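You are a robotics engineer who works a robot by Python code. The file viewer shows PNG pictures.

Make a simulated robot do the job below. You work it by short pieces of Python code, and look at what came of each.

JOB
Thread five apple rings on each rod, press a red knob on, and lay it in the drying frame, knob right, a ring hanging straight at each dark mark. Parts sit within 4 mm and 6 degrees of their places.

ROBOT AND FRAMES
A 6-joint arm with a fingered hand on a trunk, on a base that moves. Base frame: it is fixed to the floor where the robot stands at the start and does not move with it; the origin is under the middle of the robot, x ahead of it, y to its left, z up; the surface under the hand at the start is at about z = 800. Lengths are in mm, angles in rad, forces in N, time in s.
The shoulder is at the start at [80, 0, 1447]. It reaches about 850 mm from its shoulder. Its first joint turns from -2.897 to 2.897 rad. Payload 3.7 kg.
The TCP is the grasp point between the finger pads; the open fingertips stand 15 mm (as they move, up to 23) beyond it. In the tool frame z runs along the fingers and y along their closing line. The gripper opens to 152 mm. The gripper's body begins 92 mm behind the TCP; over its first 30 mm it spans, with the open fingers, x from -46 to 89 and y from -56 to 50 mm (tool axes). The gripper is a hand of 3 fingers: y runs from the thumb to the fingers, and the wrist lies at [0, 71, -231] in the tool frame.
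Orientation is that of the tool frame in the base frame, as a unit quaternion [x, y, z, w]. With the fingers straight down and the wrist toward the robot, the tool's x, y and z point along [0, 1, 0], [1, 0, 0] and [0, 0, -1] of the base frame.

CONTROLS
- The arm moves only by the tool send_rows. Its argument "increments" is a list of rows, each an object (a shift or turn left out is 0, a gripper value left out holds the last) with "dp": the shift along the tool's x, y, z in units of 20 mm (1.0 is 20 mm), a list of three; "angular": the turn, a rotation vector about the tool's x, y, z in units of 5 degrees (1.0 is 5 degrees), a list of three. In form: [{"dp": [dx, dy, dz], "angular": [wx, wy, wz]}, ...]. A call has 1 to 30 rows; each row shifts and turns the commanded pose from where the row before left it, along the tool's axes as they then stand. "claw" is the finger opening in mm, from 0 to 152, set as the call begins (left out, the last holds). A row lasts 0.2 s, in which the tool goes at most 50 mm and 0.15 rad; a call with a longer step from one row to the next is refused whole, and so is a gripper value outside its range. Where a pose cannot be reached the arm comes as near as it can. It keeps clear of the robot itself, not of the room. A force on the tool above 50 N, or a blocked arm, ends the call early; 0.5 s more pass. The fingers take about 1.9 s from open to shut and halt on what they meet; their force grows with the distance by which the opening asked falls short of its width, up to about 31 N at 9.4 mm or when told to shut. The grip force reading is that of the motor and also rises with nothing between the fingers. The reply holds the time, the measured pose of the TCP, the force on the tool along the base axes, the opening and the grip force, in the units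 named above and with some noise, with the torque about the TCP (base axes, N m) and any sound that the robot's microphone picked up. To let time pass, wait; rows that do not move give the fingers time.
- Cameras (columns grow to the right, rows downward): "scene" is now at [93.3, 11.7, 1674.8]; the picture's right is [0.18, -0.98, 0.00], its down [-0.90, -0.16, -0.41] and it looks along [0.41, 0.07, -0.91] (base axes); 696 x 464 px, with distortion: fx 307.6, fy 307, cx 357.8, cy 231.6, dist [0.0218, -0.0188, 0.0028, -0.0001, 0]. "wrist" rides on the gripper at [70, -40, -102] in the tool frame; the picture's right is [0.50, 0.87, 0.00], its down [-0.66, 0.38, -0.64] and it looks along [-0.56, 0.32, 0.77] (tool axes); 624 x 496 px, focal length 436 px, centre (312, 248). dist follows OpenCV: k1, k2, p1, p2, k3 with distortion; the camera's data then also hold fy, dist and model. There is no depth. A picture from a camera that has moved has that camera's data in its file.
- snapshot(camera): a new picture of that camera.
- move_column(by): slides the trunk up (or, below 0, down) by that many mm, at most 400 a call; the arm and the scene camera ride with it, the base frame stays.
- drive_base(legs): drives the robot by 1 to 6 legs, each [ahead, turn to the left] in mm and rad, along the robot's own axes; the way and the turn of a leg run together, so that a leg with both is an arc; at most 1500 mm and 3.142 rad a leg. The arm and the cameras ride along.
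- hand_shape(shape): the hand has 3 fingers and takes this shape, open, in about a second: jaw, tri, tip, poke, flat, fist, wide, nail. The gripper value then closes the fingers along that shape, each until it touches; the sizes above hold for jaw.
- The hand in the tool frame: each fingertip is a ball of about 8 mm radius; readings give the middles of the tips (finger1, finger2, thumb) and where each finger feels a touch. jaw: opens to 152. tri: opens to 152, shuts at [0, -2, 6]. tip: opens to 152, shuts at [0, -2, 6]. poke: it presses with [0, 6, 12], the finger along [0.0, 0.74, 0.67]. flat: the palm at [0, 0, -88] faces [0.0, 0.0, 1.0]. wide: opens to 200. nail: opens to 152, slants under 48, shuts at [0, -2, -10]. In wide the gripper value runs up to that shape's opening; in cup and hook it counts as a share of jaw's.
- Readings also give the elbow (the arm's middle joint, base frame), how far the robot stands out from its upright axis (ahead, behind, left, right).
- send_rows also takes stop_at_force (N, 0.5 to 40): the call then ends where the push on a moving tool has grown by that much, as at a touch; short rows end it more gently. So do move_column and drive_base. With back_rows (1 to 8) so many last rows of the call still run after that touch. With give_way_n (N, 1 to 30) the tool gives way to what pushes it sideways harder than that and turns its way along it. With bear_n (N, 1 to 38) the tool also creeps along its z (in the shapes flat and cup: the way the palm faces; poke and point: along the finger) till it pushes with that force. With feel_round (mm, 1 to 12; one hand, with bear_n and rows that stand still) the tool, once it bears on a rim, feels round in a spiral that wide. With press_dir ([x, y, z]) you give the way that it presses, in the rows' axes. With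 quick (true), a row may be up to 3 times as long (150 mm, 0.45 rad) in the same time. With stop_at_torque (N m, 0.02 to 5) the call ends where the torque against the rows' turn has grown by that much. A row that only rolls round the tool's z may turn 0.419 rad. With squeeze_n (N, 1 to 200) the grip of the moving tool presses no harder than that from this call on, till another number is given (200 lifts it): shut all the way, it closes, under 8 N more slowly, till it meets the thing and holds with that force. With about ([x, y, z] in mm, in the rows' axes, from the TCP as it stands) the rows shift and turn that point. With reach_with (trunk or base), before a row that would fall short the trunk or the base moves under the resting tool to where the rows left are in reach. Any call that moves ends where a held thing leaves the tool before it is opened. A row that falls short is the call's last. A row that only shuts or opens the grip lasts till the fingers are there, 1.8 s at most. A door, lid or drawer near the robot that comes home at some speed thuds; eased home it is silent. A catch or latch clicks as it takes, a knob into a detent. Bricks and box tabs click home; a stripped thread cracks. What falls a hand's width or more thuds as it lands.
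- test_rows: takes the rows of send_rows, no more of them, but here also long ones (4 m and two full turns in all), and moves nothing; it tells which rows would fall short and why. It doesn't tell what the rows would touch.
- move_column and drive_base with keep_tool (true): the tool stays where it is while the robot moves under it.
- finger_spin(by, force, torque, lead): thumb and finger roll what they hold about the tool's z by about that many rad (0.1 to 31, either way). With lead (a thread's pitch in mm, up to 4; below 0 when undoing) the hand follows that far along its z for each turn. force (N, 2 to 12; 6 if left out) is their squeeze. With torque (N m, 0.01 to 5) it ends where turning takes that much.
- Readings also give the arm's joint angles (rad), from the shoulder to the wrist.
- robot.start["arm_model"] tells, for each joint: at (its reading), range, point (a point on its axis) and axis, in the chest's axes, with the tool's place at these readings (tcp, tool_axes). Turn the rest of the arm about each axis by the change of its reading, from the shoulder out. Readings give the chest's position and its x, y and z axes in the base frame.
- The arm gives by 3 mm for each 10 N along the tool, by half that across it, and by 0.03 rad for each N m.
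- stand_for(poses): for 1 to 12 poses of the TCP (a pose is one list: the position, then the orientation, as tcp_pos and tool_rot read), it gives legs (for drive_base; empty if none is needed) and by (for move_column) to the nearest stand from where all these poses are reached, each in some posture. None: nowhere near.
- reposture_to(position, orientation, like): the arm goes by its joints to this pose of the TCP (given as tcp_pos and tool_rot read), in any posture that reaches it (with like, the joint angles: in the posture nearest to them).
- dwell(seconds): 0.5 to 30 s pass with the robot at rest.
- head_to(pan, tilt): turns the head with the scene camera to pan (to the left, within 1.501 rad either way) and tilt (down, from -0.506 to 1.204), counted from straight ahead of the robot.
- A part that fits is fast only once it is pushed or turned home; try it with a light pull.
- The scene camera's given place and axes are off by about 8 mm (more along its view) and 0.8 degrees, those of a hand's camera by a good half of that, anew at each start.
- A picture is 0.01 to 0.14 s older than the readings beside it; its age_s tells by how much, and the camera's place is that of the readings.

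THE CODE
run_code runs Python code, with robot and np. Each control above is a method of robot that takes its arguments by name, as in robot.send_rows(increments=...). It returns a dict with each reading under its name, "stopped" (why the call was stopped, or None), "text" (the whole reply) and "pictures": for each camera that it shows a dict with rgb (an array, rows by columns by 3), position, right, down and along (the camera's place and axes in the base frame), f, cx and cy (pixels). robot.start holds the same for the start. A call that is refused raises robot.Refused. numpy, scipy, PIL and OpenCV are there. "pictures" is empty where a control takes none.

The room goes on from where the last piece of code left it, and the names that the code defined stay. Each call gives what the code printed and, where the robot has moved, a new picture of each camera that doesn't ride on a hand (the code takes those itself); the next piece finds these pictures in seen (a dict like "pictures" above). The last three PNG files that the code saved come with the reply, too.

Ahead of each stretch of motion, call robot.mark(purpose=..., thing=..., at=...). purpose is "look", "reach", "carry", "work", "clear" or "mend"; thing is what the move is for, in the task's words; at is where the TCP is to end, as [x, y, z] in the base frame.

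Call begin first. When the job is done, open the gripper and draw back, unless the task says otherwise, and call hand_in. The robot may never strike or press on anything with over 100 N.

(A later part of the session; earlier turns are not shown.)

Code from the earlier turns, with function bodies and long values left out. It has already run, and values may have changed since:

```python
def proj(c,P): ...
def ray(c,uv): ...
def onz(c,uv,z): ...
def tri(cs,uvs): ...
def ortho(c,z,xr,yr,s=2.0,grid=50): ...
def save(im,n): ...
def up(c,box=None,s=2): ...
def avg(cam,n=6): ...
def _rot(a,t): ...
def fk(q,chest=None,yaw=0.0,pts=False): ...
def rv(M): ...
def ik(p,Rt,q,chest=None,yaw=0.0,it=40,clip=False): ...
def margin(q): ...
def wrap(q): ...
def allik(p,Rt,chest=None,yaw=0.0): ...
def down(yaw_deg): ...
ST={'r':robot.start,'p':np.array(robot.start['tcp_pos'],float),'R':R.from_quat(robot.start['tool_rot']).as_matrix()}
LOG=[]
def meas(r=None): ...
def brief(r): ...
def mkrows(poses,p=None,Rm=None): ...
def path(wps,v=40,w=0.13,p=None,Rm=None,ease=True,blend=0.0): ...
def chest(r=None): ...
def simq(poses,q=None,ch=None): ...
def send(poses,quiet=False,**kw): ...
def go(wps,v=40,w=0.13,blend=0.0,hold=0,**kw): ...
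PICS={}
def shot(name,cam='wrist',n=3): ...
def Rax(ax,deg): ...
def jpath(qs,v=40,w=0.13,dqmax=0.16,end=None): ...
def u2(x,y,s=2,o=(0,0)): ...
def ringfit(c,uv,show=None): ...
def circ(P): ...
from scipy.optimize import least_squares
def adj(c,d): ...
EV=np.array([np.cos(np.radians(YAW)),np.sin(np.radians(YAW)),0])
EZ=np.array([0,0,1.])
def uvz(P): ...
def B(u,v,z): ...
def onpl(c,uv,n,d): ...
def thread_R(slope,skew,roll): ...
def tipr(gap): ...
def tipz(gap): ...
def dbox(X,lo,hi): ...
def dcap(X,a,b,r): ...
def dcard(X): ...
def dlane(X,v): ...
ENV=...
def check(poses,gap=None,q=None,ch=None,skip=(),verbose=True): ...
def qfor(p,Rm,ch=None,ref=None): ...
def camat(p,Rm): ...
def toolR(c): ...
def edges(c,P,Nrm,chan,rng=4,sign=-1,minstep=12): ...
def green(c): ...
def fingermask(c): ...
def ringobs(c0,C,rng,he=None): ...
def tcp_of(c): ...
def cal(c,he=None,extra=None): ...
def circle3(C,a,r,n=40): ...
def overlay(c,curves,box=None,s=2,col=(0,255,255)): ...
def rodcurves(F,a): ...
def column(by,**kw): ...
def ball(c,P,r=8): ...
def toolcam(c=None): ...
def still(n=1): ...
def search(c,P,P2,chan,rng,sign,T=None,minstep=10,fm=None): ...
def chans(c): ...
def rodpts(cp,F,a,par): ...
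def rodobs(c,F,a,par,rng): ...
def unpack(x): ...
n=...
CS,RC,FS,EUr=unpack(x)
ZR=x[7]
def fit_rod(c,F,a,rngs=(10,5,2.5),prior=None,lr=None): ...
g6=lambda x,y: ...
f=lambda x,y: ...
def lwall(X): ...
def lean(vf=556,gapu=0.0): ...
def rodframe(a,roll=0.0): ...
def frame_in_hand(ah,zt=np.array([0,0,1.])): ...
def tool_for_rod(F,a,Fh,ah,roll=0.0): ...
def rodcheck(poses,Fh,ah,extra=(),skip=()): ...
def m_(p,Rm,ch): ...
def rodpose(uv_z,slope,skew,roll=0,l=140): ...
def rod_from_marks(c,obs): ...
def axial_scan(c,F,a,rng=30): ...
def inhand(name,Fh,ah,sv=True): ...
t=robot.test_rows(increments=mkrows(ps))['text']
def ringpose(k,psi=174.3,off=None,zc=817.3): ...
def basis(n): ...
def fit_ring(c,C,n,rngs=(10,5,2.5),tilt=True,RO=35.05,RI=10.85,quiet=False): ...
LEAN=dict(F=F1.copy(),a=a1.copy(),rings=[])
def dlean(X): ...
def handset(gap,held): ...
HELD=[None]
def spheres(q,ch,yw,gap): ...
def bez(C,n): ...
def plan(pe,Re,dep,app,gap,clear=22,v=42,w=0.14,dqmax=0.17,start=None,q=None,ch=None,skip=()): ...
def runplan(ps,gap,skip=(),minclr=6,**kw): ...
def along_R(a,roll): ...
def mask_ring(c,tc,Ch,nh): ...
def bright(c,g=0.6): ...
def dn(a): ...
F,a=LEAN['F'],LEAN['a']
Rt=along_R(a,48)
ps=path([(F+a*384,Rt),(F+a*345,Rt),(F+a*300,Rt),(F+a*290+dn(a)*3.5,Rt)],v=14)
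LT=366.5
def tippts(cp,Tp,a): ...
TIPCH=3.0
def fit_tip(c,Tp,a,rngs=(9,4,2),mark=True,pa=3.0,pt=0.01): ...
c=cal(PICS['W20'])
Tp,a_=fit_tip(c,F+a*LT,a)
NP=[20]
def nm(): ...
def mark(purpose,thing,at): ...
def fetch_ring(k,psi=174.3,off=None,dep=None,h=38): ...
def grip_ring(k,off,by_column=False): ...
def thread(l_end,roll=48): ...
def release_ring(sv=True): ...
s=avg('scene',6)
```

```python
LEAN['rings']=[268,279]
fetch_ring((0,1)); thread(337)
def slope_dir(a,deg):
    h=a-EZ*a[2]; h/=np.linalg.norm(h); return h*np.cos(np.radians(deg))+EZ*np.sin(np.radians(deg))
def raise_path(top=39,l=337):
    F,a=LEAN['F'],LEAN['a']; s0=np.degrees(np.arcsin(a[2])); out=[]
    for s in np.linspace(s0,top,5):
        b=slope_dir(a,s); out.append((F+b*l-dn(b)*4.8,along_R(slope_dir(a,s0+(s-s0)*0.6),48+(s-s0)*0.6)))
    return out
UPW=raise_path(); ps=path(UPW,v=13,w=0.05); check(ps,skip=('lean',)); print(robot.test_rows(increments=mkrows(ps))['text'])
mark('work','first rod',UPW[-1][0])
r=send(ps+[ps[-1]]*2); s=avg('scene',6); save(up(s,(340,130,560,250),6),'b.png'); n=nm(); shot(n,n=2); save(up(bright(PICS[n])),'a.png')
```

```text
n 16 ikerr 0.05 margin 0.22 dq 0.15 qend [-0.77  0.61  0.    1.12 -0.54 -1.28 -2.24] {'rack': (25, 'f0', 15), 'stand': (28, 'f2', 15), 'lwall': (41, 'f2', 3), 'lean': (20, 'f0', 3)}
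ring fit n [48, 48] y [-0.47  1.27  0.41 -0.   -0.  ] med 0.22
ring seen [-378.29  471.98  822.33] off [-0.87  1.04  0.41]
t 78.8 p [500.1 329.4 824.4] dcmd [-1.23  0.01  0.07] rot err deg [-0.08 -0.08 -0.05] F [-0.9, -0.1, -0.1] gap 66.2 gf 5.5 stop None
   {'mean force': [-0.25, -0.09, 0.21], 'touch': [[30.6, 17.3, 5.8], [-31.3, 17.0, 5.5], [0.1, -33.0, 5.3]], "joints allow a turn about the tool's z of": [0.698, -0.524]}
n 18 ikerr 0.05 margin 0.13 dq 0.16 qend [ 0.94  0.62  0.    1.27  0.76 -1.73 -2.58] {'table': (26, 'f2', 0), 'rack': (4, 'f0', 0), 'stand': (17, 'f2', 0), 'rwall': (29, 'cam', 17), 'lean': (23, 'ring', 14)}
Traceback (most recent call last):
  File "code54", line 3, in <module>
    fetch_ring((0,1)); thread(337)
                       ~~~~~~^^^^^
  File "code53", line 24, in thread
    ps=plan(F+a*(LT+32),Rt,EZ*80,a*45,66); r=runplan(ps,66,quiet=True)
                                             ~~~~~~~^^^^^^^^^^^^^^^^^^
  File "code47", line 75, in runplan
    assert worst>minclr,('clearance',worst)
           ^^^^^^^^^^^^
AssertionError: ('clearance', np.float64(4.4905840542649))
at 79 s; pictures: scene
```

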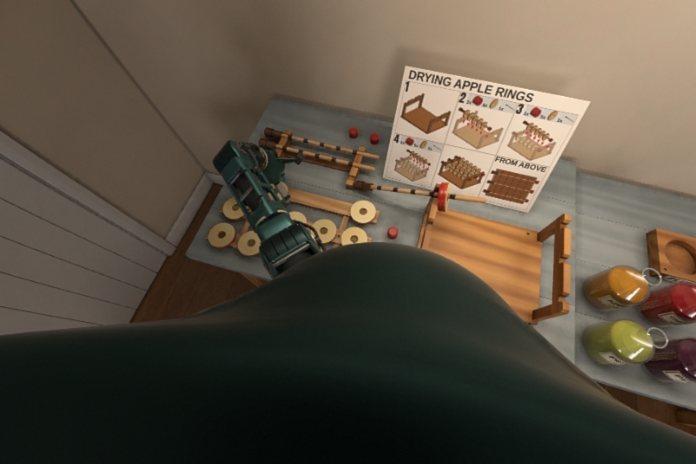

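```python
def thread(l_end,roll=48):
    F,a=LEAN['F'],LEAN['a']; Rt=along_R(a,roll); mark('carry','apple ring',F+a*l_end)
    up1=(ST['p']+EZ*13,ST['R'])
    ps=[up1]+plan(F+a*(LT+32),Rt,EZ*60,a*45,66,start=up1); r=runplan(ps,66,quiet=True,minclr=-3)
    assert 62<r['finger_gap']<70,'ring lost'
    n=nm(); shot(n,n=1); tc=toolcam(PICS[n]); Ch,nh=fit_ring(tc,np.array([0,0,1.9]),np.array([0,0,-1.]),(8,3),quiet=True); print('ring in hand',Ch,nh*100)
    e=ST['R']@np.r_[Ch[:2],0]
    ps=path([(F+a*(LT+14)-e,Rt),(F+a*(LT-6)-e,Rt),(F+a*l_end-e+dn(a)*3,Rt)],v=14)
    return send(ps)
def runplan(ps,gap,skip=(),minclr=6,**kw):
    check(ps,gap=gap,skip=skip)
    c,yw=chest(); sq=simq(ps); cl=[min((f(X)-rr).min() for k,f in ENV.items() if k not in skip) for X,rr in [spheres(s[:7],c,yw,gap)[1:] for s in sq]]
    t=robot.test_rows(increments=mkrows(ps[:30]))['text']
    assert 'every row' in t,t
    assert min(cl)>minclr and (len(cl)<6 or min(cl[2:-2])>8),('clearance',np.round(cl))
    return send(ps,**kw)
thread(337)
def slope_dir(a,deg):
    h=a-EZ*a[2]; h/=np.linalg.norm(h); return h*np.cos(np.radians(deg))+EZ*np.sin(np.radians(deg))
def raise_path(top=39,l=337,roll=48):
    F,a=LEAN['F'],LEAN['a']; s0=np.degrees(np.arcsin(a[2])); out=[]
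    for s in np.linspace(s0,top,5):
        b=slope_dir(a,s); out.append((F+b*l-dn(b)*4.8,along_R(slope_dir(a,s0+(s-s0)*0.6),roll+(s-s0)*0.6)))
    return out
UPW=raise_path(); ps=path(UPW,v=13,w=0.05); check(ps,skip=('lean',)); t=robot.test_rows(increments=mkrows(ps))['text']; assert 'every row' in t,t
mark('work','first rod',UPW[-1][0])
r=send(ps+[ps[-1]]*2); s=avg('scene',6); save(up(s,(340,130,560,250),6),'b.png'); n=nm(); shot(n,n=2); save(up(bright(PICS[n])),'a.png')
```

```text
n 19 ikerr 0.04 margin 0.13 dq 0.15 qend [ 0.94  0.62  0.    1.27  0.76 -1.73 -2.58] {'table': (22, 'f0', 0), 'rack': (0, 'f0', 0), 'stand': (20, 'f2', 0), 'rwall': (29, 'cam', 18), 'lean': (24, 'ring', 15)}
t 80.8 p [563.5 178.2 932.7] dcmd [ 97.26 410.71 -59.6 ] rot err deg [-41.29   3.34  30.37] F [-0.3, 0.1, 0.0] gap 55.6 gf 0.1 stop stopped in row 8: the held thing left the tool; the commanded pose is now the measured one
   {"joints allow a turn about the tool's z of": [1.047, -0.698], 'heard': 'thud', 'stopped in row 8': 'the held thing left the tool; the commanded pose is now the measured one'}
Traceback (most recent call last):
  File "code55", line 18, in <module>
    thread(337)
    ~~~~~~^^^^^
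  File "code55", line 6, in thread
    assert 62<r['finger_gap']<70,'ring lost'
           ^^^^^^^^^^^^^^^^^^^^^
AssertionError: ring lost
at 81 s; pictures: scene
```

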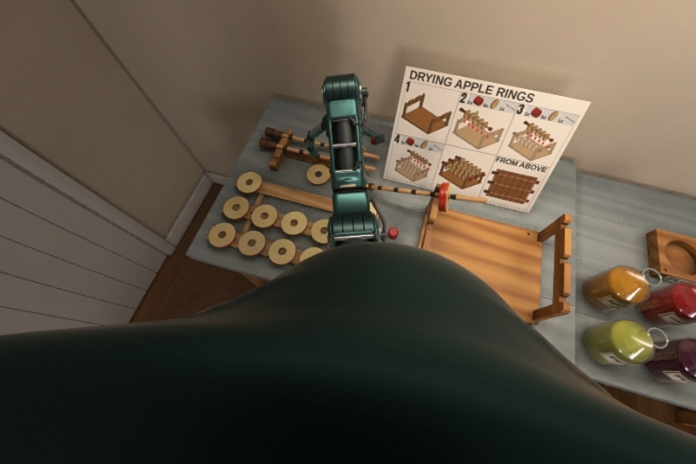

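```python
print(LOG[-2]); print(LOG[-1])
n=nm(); shot(n,n=2); save(up(bright(PICS[n],0.8)),'a.png'); s=avg('scene',6); save(up(s,(230,110,400,250),8),'b.png')
save(up(bright(PICS['W17'],0.8),(170,95,450,220),5),'c.png')
```

```text
clock: 78.8
tcp_pos: [500.1, 329.4, 824.4]
tool_rot: [-0.671, 0.742, -0.001, 0.0]
ft_force: [-0.9, -0.1, -0.1]
mean force: [-0.25, -0.09, 0.21]
wrist_torque: [0.0, 0.0, -0.04]
finger_gap: 66.2
grasp_force: 5.5
shape: jaw
fingertips: [[35.9, 20.7, 5.7], [-36.0, 21.0, 6.5], [-0.2, -40.7, 6.1]]
touch: [[30.6, 17.3, 5.8], [-31.3, 17.0, 5.5], [0.1, -33.0, 5.3]]
joint angles: [-0.766, 0.604, 0.0, 0.99, -0.565, -1.161, -2.162]
elbow: [239.7, 156.9, 1082.9]
joints allow a turn about the tool's z of: [0.698, -0.524]
trunk travel left (down, up): [-704.0, 136.0]
robot x, y, heading: [1.1, -0.0, -0.002]
stands out: [580.0, 268.0, 404.0, 304.0]
chest position: [-1.6, -0.5, 1345.5]
chest axes: [[1.0, 0.0, 0.0], [0.0, 1.0, -0.0001], [0.0, 0.0001, 1.0]]
head pan, tilt: [0.182, 1.145]
clock: 80.8
tcp_pos: [563.5, 178.2, 932.7]
tool_rot: [-0.502, 0.842, 0.194, 0.037]
ft_force: [-0.3, 0.1, 0.0]
wrist_torque: [-0.02, -0.01, 0.01]
finger_gap: 55.6
grasp_force: 0.1
shape: jaw
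fingertips: [[32.0, 19.0, 6.8], [-30.1, 18.0, 6.2], [-0.3, -36.6, 7.3]]
joint angles: [-0.264, 0.592, 0.0, 1.44, -0.11, -1.578, -2.316]
elbow: [292.0, 57.5, 1078.2]
joints allow a turn about the tool's z of: [1.047, -0.698]
trunk travel left (down, up): [-704.0, 136.0]
robot x, y, heading: [1.1, -0.0, -0.002]
stands out: [639.0, 268.0, 304.0, 304.0]
chest position: [-0.2, 3.5, 1344.3]
chest axes: [[1.0, 0.0001, 0.0002], [-0.0001, 1.0, -0.0026], [-0.0002, 0.0026, 1.0]]
head pan, tilt: [0.182, 1.145]
heard: thud
stopped in row 8: the held thing left the tool; the commanded pose is now the measured one
at 81 s; pictures: a.png, b.png, c.png
```

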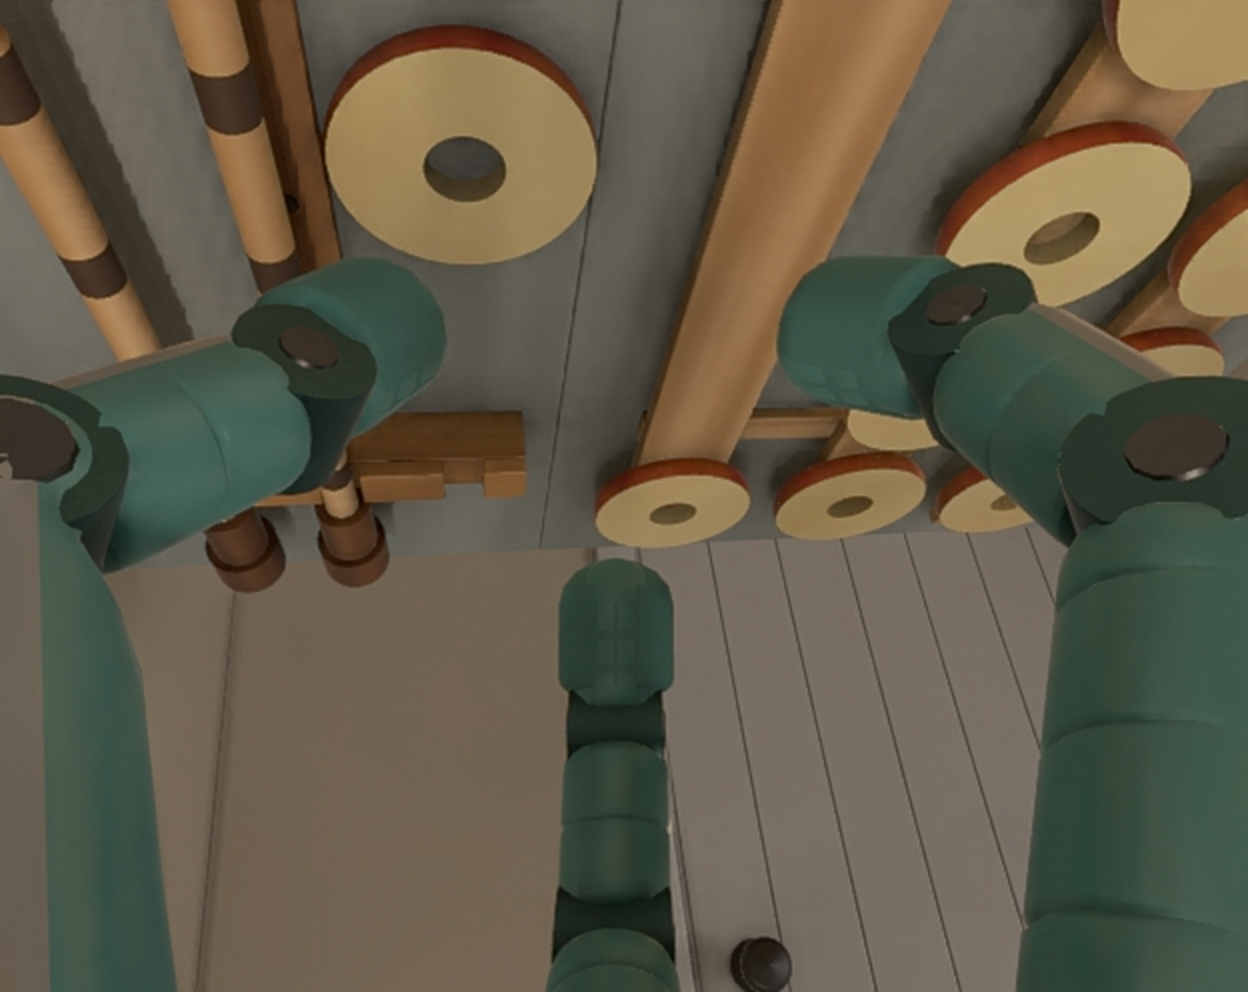

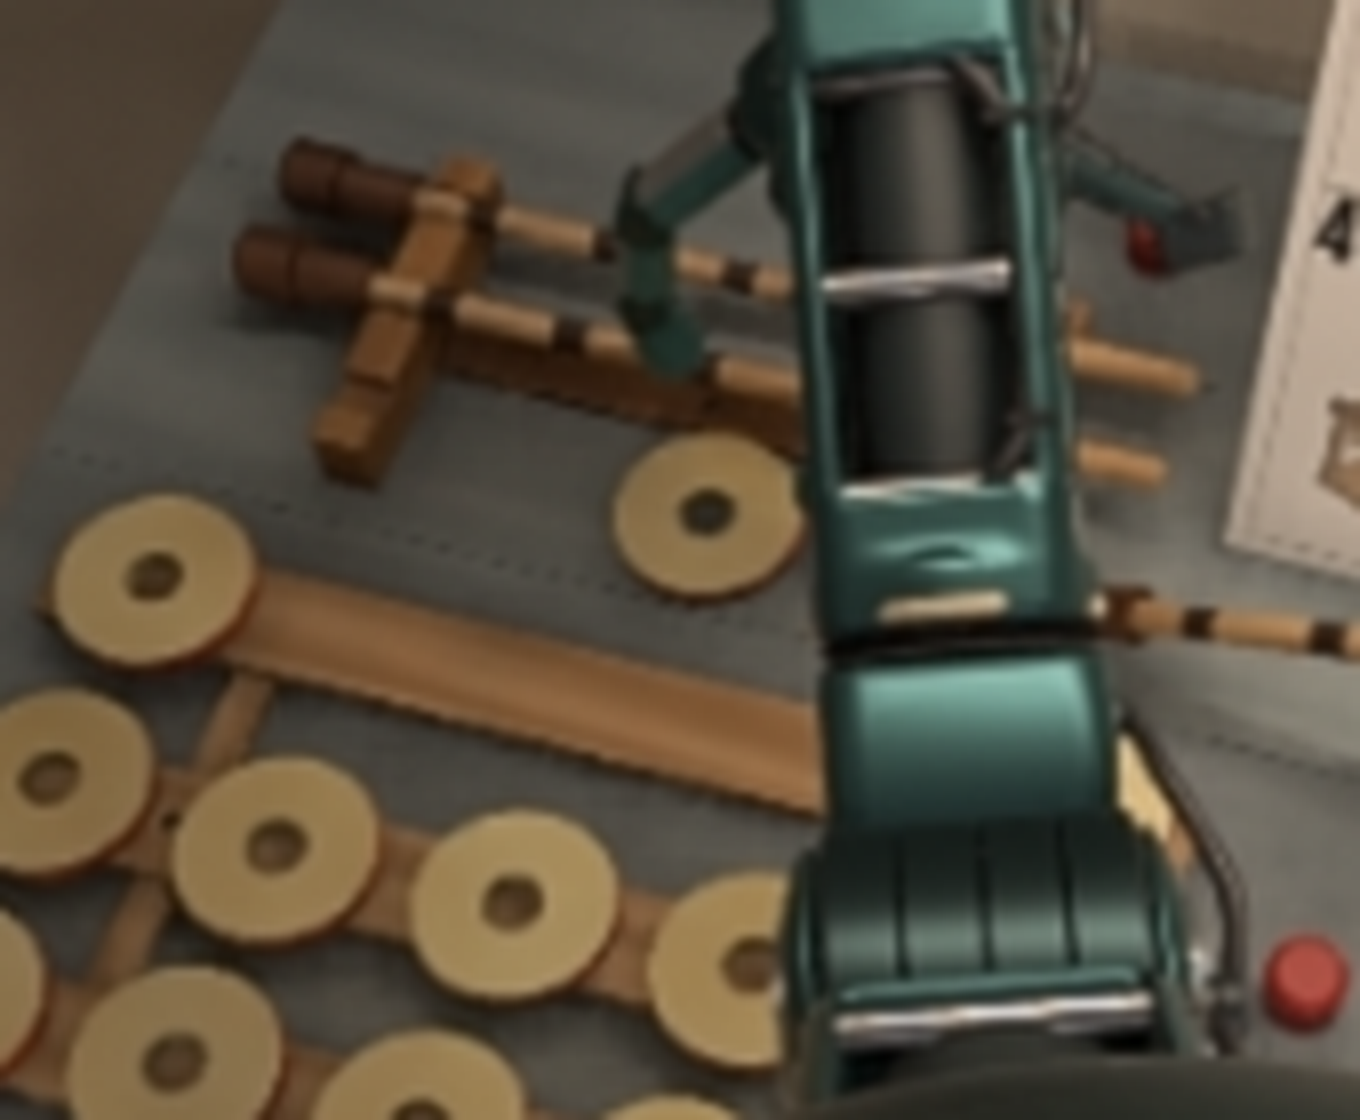

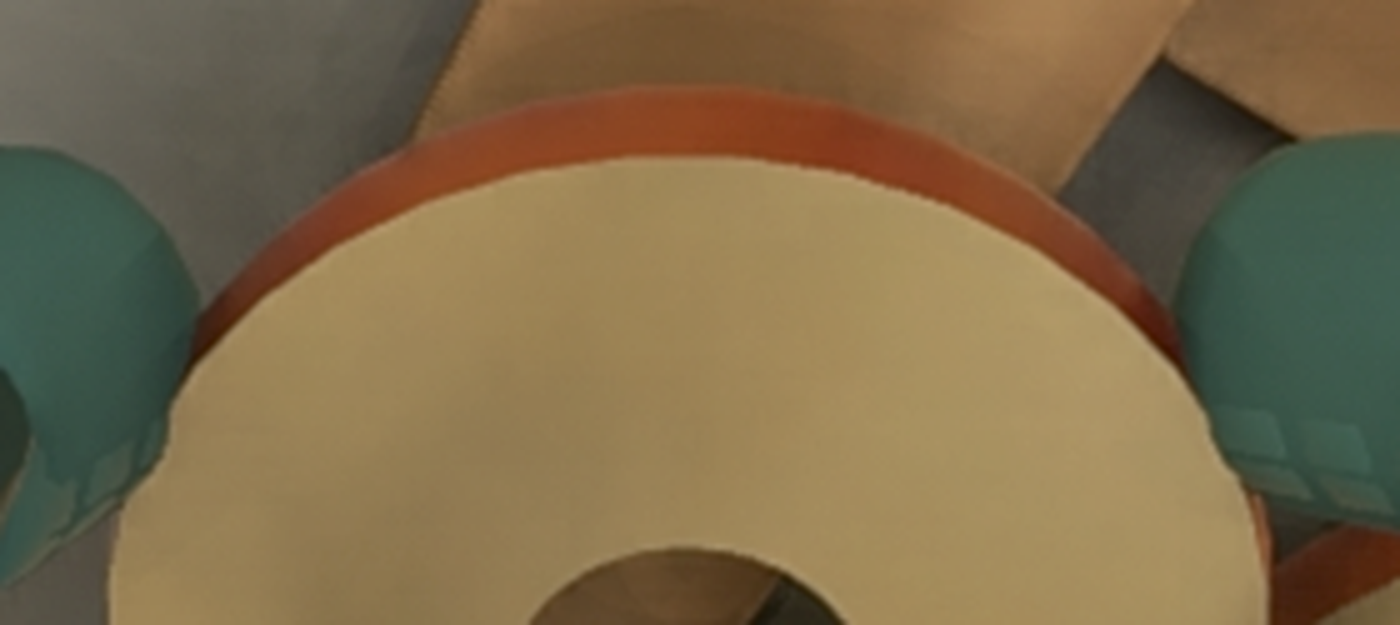

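```python
c=cal(PICS[n]); C0=onz(c,u2(464,168),810.3)[0]; Cf,nf=fit_ring(c,C0,EZ); print(uvz(Cf),uvz(nf))
RC['fallen']=Cf
DZ=-100; g=np.r_[(Cf-EV*1.5)[:2],Cf[2]+1.0]; Rg=down(114.3)
for dz in (-80,-100,-120): print(dz,qfor(g,Rg,chest()[0]+[0,0,dz]))
HELD[0]=None
ps=plan(g+EZ*(42-DZ),Rg,EZ*10,EZ*10,84); sq=check(ps,gap=84); print(robot.test_rows(increments=mkrows(ps))['text'])
for gp in (82,66): check([(g+EZ*z,Rg) for z in (30,20,10,0)],gap=gp,q=sq[-1,:7],ch=chest()[0]+[0,0,DZ])
```

```text
ring fit n [48, 48] y [ 0.76 -2.35 -2.03  0.03  0.14] med 0.18
[-285.6   561.69  808.27] [ 0. -0.  1.]
-80 [-0.55  0.97  0.    0.51 -0.69 -1.58 -1.42]
-100 [-0.55  0.94  0.    0.65 -0.7  -1.66 -1.49]
-120 [-0.55  0.93  0.    0.75 -0.7  -1.73 -1.54]
n 7 ikerr 0.06 margin 0.22 dq 0.13 qend [-0.55  0.93  0.    0.83 -0.71 -1.79 -1.6 ] {}
every row is in reach
fingertips at the last pose, as now bent (base frame): [[549.0, 231.0, 945.0], [606.0, 257.0, 945.0], [601.0, 194.0, 944.0]]
n 4 ikerr 0.0 margin 0.25 dq 0.05 qend [-0.55  0.94  0.    0.65 -0.7  -1.66 -1.49] {'table': (-6, 'f2', 3), 'rack': (-11, 'f0', 3), 'stand': (-23, 'f1', 3)}
n 4 ikerr 0.0 margin 0.25 dq 0.05 qend [-0.55  0.94  0.    0.65 -0.7  -1.66 -1.49] {'table': (-6, 'f2', 3), 'rack': (-9, 'f0', 3), 'stand': (-23, 'f1', 3)}
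at 81 s; pictures: scene
```

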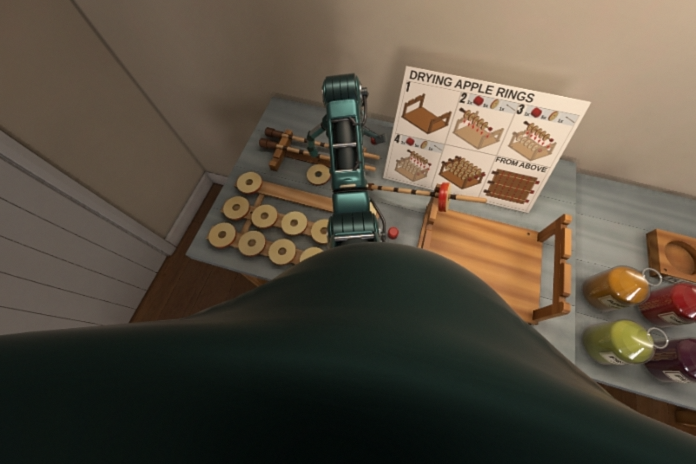

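```python
mark('mend','apple ring',g)
send(ps,claw=83,quiet=True); column(DZ)
n=nm(); shot(n,n=2); tc=toolcam(PICS[n]); p,Rm=meas()
Ct,nt=fit_ring(tc,Rm.T@(Cf-p),Rm.T@EZ,tilt=False); print(Ct,uvz(p+Rm@Ct),ST['r']['fingertips'])
c=cal(PICS[n]); save(overlay(bright(c,0.8),[circle3(p+Rm@Ct,EZ,35)]+[circle3(p+Rm@(np.array(t)*[1,1,0]+Ct)-EV*1.5-EZ*3,EZ,8) for t in ST['r']['fingertips']]),'a.png')
```

```text
t 84.4 p [585.1 227.1 852.5] dcmd [-0.69 -1.45  1.23] rot err deg [-0.29 -0.3   0.3 ] F [0.2, 0.4, 0.7] gap 82.0 gf 0.1 stop None
chest [0.5, 0.0, 1244.3] [-0.552, 0.925, 0.0, 0.833, -0.719, -1.789, -1.599]
ring fit n [48, 48] y [ 0.65 -0.36  0.48 -0.   -0.01] med 0.25
[-1.68  0.68 43.75] [-285.33  561.01  808.75] [[43.5, 24.5, 6.0], [-42.8, 24.6, 6.1], [-0.1, -49.7, 7.1]]
at 84 s; pictures: scene, a.png
```

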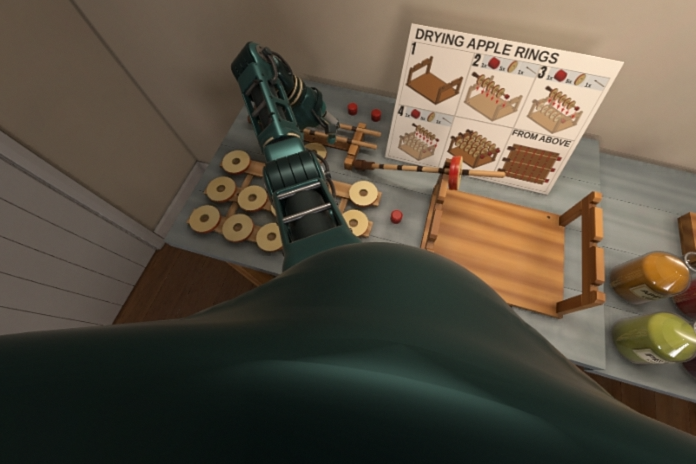

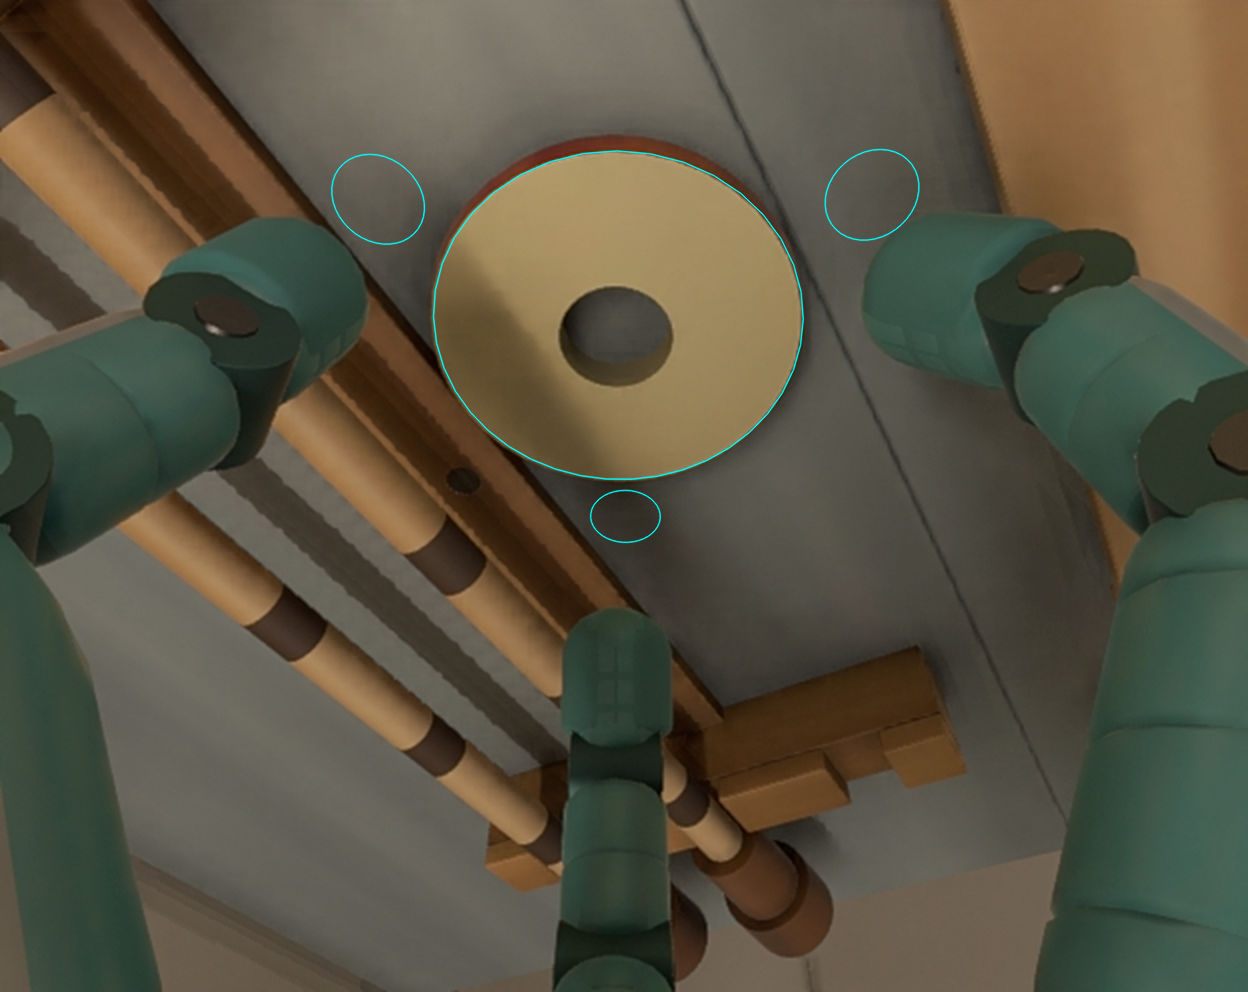

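```python
d=Ct-(Rm.T@(EV*1.5)+[0,0,2.0]); g=ST['p']+ST['R']@d
go([(g+EZ*7,None)],v=14,quiet=True)
r=go([(g,None)],v=4,stop_at_force=3)
r=send(still(4),claw=54,squeeze_n=12); print(r['fingertips']); HELD[0]='ring'
r=go([(ST['p']+EZ*14-EV*4,None),(ST['p']+EZ*36-EV*8,None)],v=9); print(r['fingertips'])
n=nm(); shot(n,n=2); tc=toolcam(PICS[n]); Ch,nh=fit_ring(tc,np.array([0,0,2.]),np.array([0,0,-1.])); print(Ch,nh*100)
save(overlay(tc,[circle3(Ch,nh,r_) for r_ in (35.05,10.85)]),'a.png')
```

```text
t 86.4 p [585.3 228.7 816.7] dcmd [-0.25 -1.32  7.17] rot err deg [-0.31 -0.18  0.52] F [-0.3, -0.2, 0.4] gap 82.2 gf 0.1 stop stopped in row 3: the force on the tool changed by as much as was asked; the commanded pose now lies on the row's line, as far along as the tool got
   {"joints allow a turn about the tool's z of": [0.175, -1.396], 'stopped in row 3': "the force on the tool changed by as much as was asked; the commanded pose now lies on the row's line, as far along as the tool got"}
t 88.0 p [585.3 228.5 816.4] dcmd [ 0.  -0.2 -0.3] rot err deg [ 0.02 -0.11 -0.11] F [-0.1, -0.2, 0.3] gap 63.6 gf 12.1 stop None
   {'mean force': [0.07, -0.02, 0.43], 'touch': [[30.8, 18.1, 7.7], [-30.0, 18.2, 7.5], [0.5, -34.2, 6.9]], "joints allow a turn about the tool's z of": [0.175, -1.396]}
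[[36.2, 21.2, 5.9], [-34.7, 20.1, 5.6], [-0.1, -39.2, 5.7]]
t 89.7 p [577.5 227.3 853.1] dcmd [ 0.16 -2.19  0.4 ] rot err deg [ 0.02 -0.11 -0.11] F [-0.2, 0.2, -0.5] gap 63.6 gf 12.5 stop None
   {'touch': [[31.7, 17.9, 6.7], [-31.2, 17.8, 7.5], [0.2, -34.0, 6.7]], "joints allow a turn about the tool's z of": [0.524, -1.396]}
[[36.2, 21.2, 5.9], [-34.7, 20.1, 5.6], [-0.1, -39.2, 5.7]]
ring fit n [34, 48] y [-0.19 -1.21 -5.84 -0.07  0.14] med 0.25
[0.23 1.2  7.84] [  -0.31   -0.3  -100.  ]
at 90 s; pictures: scene, a.png
```

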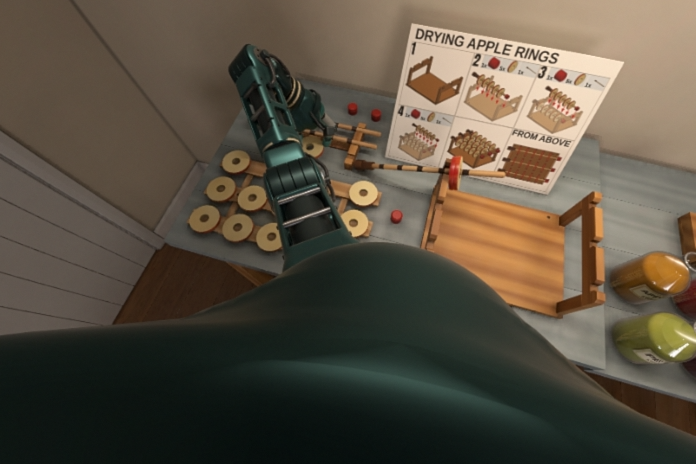

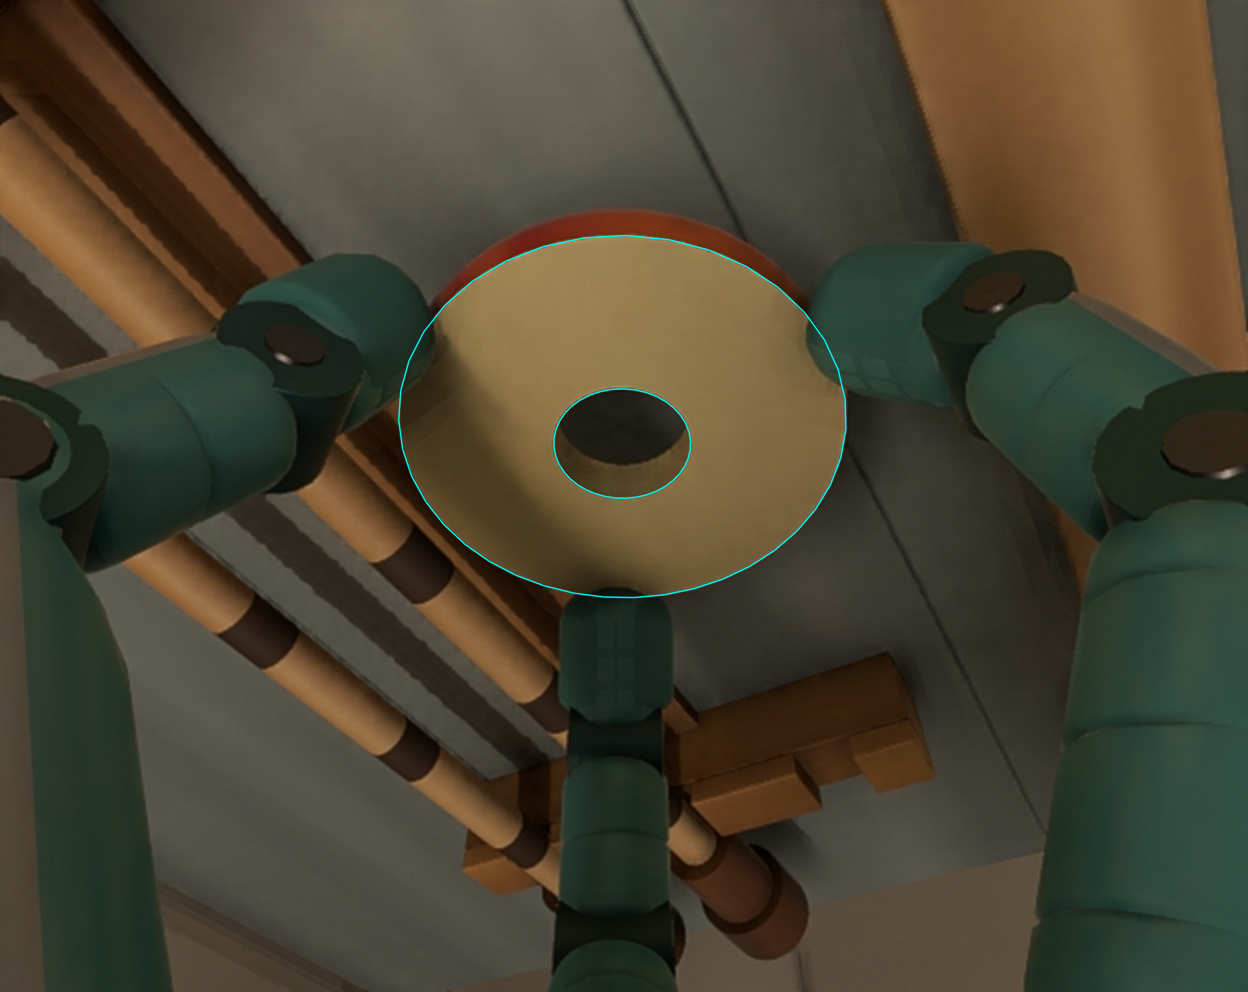

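```python
Cs=B(-322,477,ZR); g=Cs+EZ*(7.8+0.3)-ST['R']@np.r_[Ch[:2],0]
mark('mend','apple ring',g)
ps=path([(B(-305,505,858),None),(g+EZ*12,None),(g,None)],v=12,blend=0.7); check(ps,gap=64,skip=('rack',))
send(ps); send(still(1),claw=80,quiet=True)
n=nm(); shot(n,n=2); tc=toolcam(PICS[n]); Ct,nt=fit_ring(tc,Ch,np.array([0,0,-1.])); print(Ct,nt*100)
d=Ct-np.array([0,0,0.3]); go([(ST['p']+ST['R']@d,None)],v=5)
r=send(still(4),claw=54,squeeze_n=12); print(r['fingertips'])
r=go([(ST['p']+EZ*22,None)],v=9)
n=nm(); shot(n,n=2); tc=toolcam(PICS[n]); Ch,nh=fit_ring(tc,np.array([0,0,0.5]),np.array([0,0,-1.])); print(Ch,nh*100)
save(overlay(tc,[circle3(Ch,nh,r_) for r_ in (35.05,10.85)]),'a.png')
```

```text
n 10 ikerr 0.06 margin 0.02 dq 0.05 qend [-0.71  0.76  0.    1.1  -0.74 -1.96 -1.56] {'table': (15, 'f0', 9), 'stand': (11, 'f1', 0)}
t 92.1 p [508.6 272.  830.1] dcmd [ 1.27 -0.04  0.07] rot err deg [ 0.02 -0.11 -0.11] F [-0.9, -0.7, 0.6] gap 63.6 gf 12.0 stop None
   {'touch': [[31.2, 18.2, 6.7], [-30.8, 17.4, 6.7], [0.3, -33.8, 7.1]], "joints allow a turn about the tool's z of": [0.0, -1.571]}
ring fit n [37, 48] y [ 0.03 -0.14  0.76 -0.05  0.2 ] med 0.21
[0.31 1.32 7.09] [  -0.32   -0.51 -100.  ]
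t 94.0 p [506.9 272.6 822.7] dcmd [ 0.38 -0.47 -0.53] rot err deg [ 0.02 -0.11 -0.11] F [-0.5, 0.3, -0.7] gap 79.3 gf 0.0 stop None
   {"joints allow a turn about the tool's z of": [0.175, -1.571]}
t 95.3 p [506.9 272.6 822.9] dcmd [ 0.38 -0.47 -0.33] rot err deg [ 0.02 -0.11 -0.11] F [0.3, 0.0, 0.2] gap 64.8 gf 11.9 stop None
   {'mean force': [0.06, 0.05, -0.01], 'touch': [[30.6, 17.1, 5.6], [-29.7, 17.4, 5.9], [-0.1, -33.7, 5.9]], "joints allow a turn about the tool's z of": [0.175, -1.571]}
[[35.7, 20.5, 6.5], [-34.9, 20.3, 5.7], [-0.5, -39.4, 5.8]]
t 96.4 p [507.1 271.9 844.6] dcmd [ 0.58 -1.17 -0.63] rot err deg [ 0.02 -0.11 -0.11] F [-0.1, -0.6, -0.2] gap 64.8 gf 12.1 stop None
   {'touch': [[30.7, 17.2, 6.0], [-30.4, 18.2, 6.1], [0.4, -34.2, 5.9]], "joints allow a turn about the tool's z of": [0.0, -1.571]}
ring fit n [29, 48] y [ 0.01 -0.87  1.02 -0.19  0.05] med 0.34
[ 0.3   0.82 -0.52] [  -0.57    0.06 -100.  ]
at 96 s; pictures: scene, a.png
```

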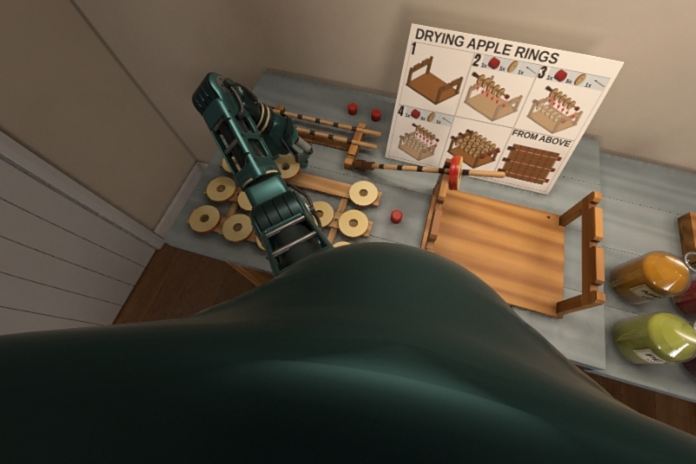

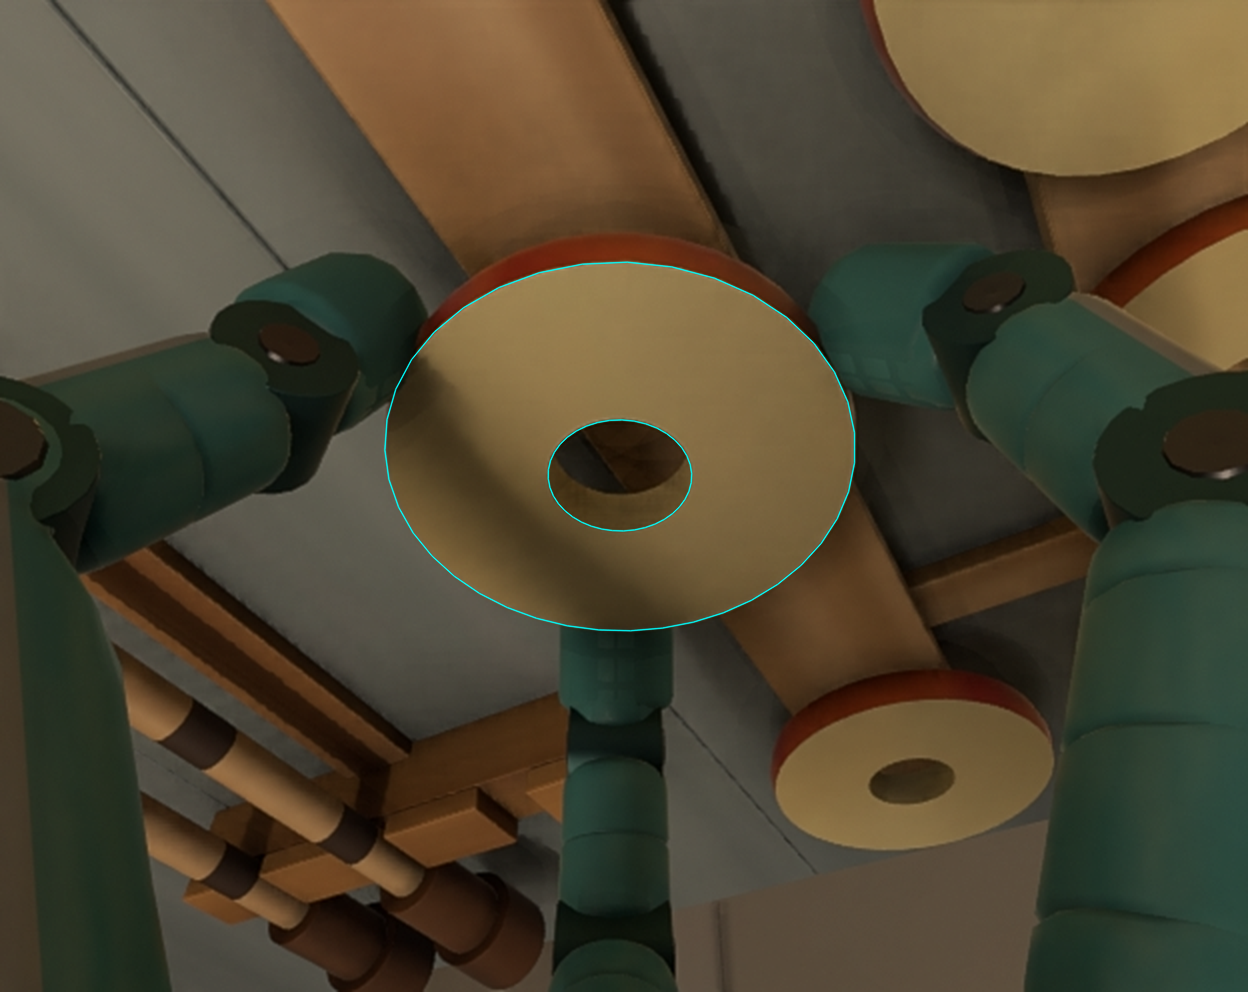

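```python
def thread(l_end,roll=48,lift=13,dep=60):
    F,a=LEAN['F'],LEAN['a']; Rt=along_R(a,roll); mark('carry','apple ring',F+a*l_end)
    pre=[(ST['p']+EZ*lift*0.35,ST['R']),(ST['p']+EZ*lift,ST['R'])] if lift else []
    ps=pre+plan(F+a*(LT+32),Rt,EZ*dep,a*45,66,start=pre[-1] if pre else None,v=38,w=0.125,dqmax=0.14); r=runplan(ps,66,quiet=True,minclr=-12)
    assert 61<r['finger_gap']<70 and not r['stopped'],'ring lost'
    n=nm(); shot(n,n=1); tc=toolcam(PICS[n]); Ch,nh=fit_ring(tc,np.array([0,0,0.5]),np.array([0,0,-1.]),(8,3),quiet=True); print('ring in hand',Ch,nh*100)
    e=ST['R']@np.r_[Ch[:2],0]
    ps=path([(F+a*(LT+14)-e,Rt),(F+a*(LT-6)-e,Rt),(F+a*l_end-e+dn(a)*3,Rt)],v=14)
    return send(ps)
def slope_dir(a,deg):
    h=a-EZ*a[2]; h/=np.linalg.norm(h); return h*np.cos(np.radians(deg))+EZ*np.sin(np.radians(deg))
def raise_path(top=39,l=337,roll=48):
    F,a=LEAN['F'],LEAN['a']; s0=np.degrees(np.arcsin(a[2])); out=[]
    for s in np.linspace(s0,top,5):
        b=slope_dir(a,s); out.append((F+b*l-dn(b)*4.8,along_R(slope_dir(a,s0+(s-s0)*0.6),roll+(s-s0)*0.6)))
    return out
UPW=raise_path(roll=64); print([round(margin(qfor(*w)),2) for w in UPW])
thread(337,roll=64,lift=0,dep=15)
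```

```text
[np.float64(0.23), np.float64(0.21), np.float64(0.18), np.float64(0.16), np.float64(0.14)]
n 21 ikerr 0.04 margin -0.01 dq 0.1 qend [ 0.97  0.69  0.    1.48  0.97 -1.83 -2.57] {'rack': (24, 'f2', 0), 'stand': (31, 'ring', 0), 'rwall': (24, 'cam', 20), 'card': (43, 'f2', 9), 'lean': (19, 'f0', 18)}
ring in hand [ 0.09  0.66 -0.29] [  -0.04   -0.59 -100.  ]
t 102.8 p [ 480.2 -181.8  962.4] dcmd [-2.07 -0.45  0.41] rot err deg [ 0.08  0.07 -0.19] F [0.7, 0.3, -0.7] gap 64.8 gf 12.2 stop None
   {'touch': [[30.6, 17.0, 6.2], [-29.7, 18.8, 6.5], [0.3, -33.2, 6.0]], "joints allow a turn about the tool's z of": [0.524, -0.524]}
at 103 s; pictures: scene
```

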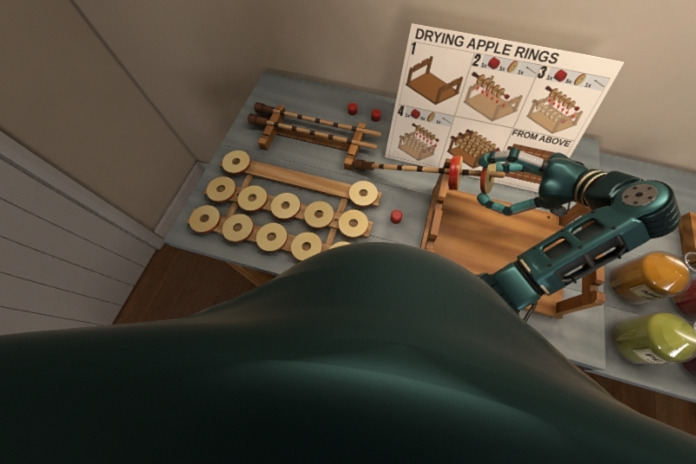

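```python
UPW=raise_path(top=38.5,roll=64); ps=path(UPW,v=13,w=0.05); check(ps,skip=('lean',)); t=robot.test_rows(increments=mkrows(ps))['text']; assert 'every row' in t,t
mark('work','first rod',UPW[-1][0])
r=send(ps+[ps[-1]]*2); s=avg('scene',6); save(up(s,(330,110,560,230),6),'b.png'); n=nm(); shot(n,n=2); save(up(bright(PICS[n])),'a.png')
```

```text
n 8 ikerr 0.06 margin 0.14 dq 0.04 qend [ 0.77  0.63  0.    1.85  0.89 -1.87 -2.4 ] {'lwall': (37, 'fore', 7)}
t 105.3 p [ 491.6 -139.2 1027.1] dcmd [-2.23  1.46 -0.98] rot err deg [ 0.03 -0.23 -0.31] F [0.4, 0.6, 0.5] gap 64.9 gf 12.1 stop None
   {'mean force': [-0.32, -0.15, -0.43], 'touch': [[31.1, 17.1, 6.5], [-30.0, 18.6, 5.9], [-0.1, -33.1, 6.5]], "joints allow a turn about the tool's z of": [0.175, -0.698]}
at 105 s; pictures: scene, b.png, a.png
```

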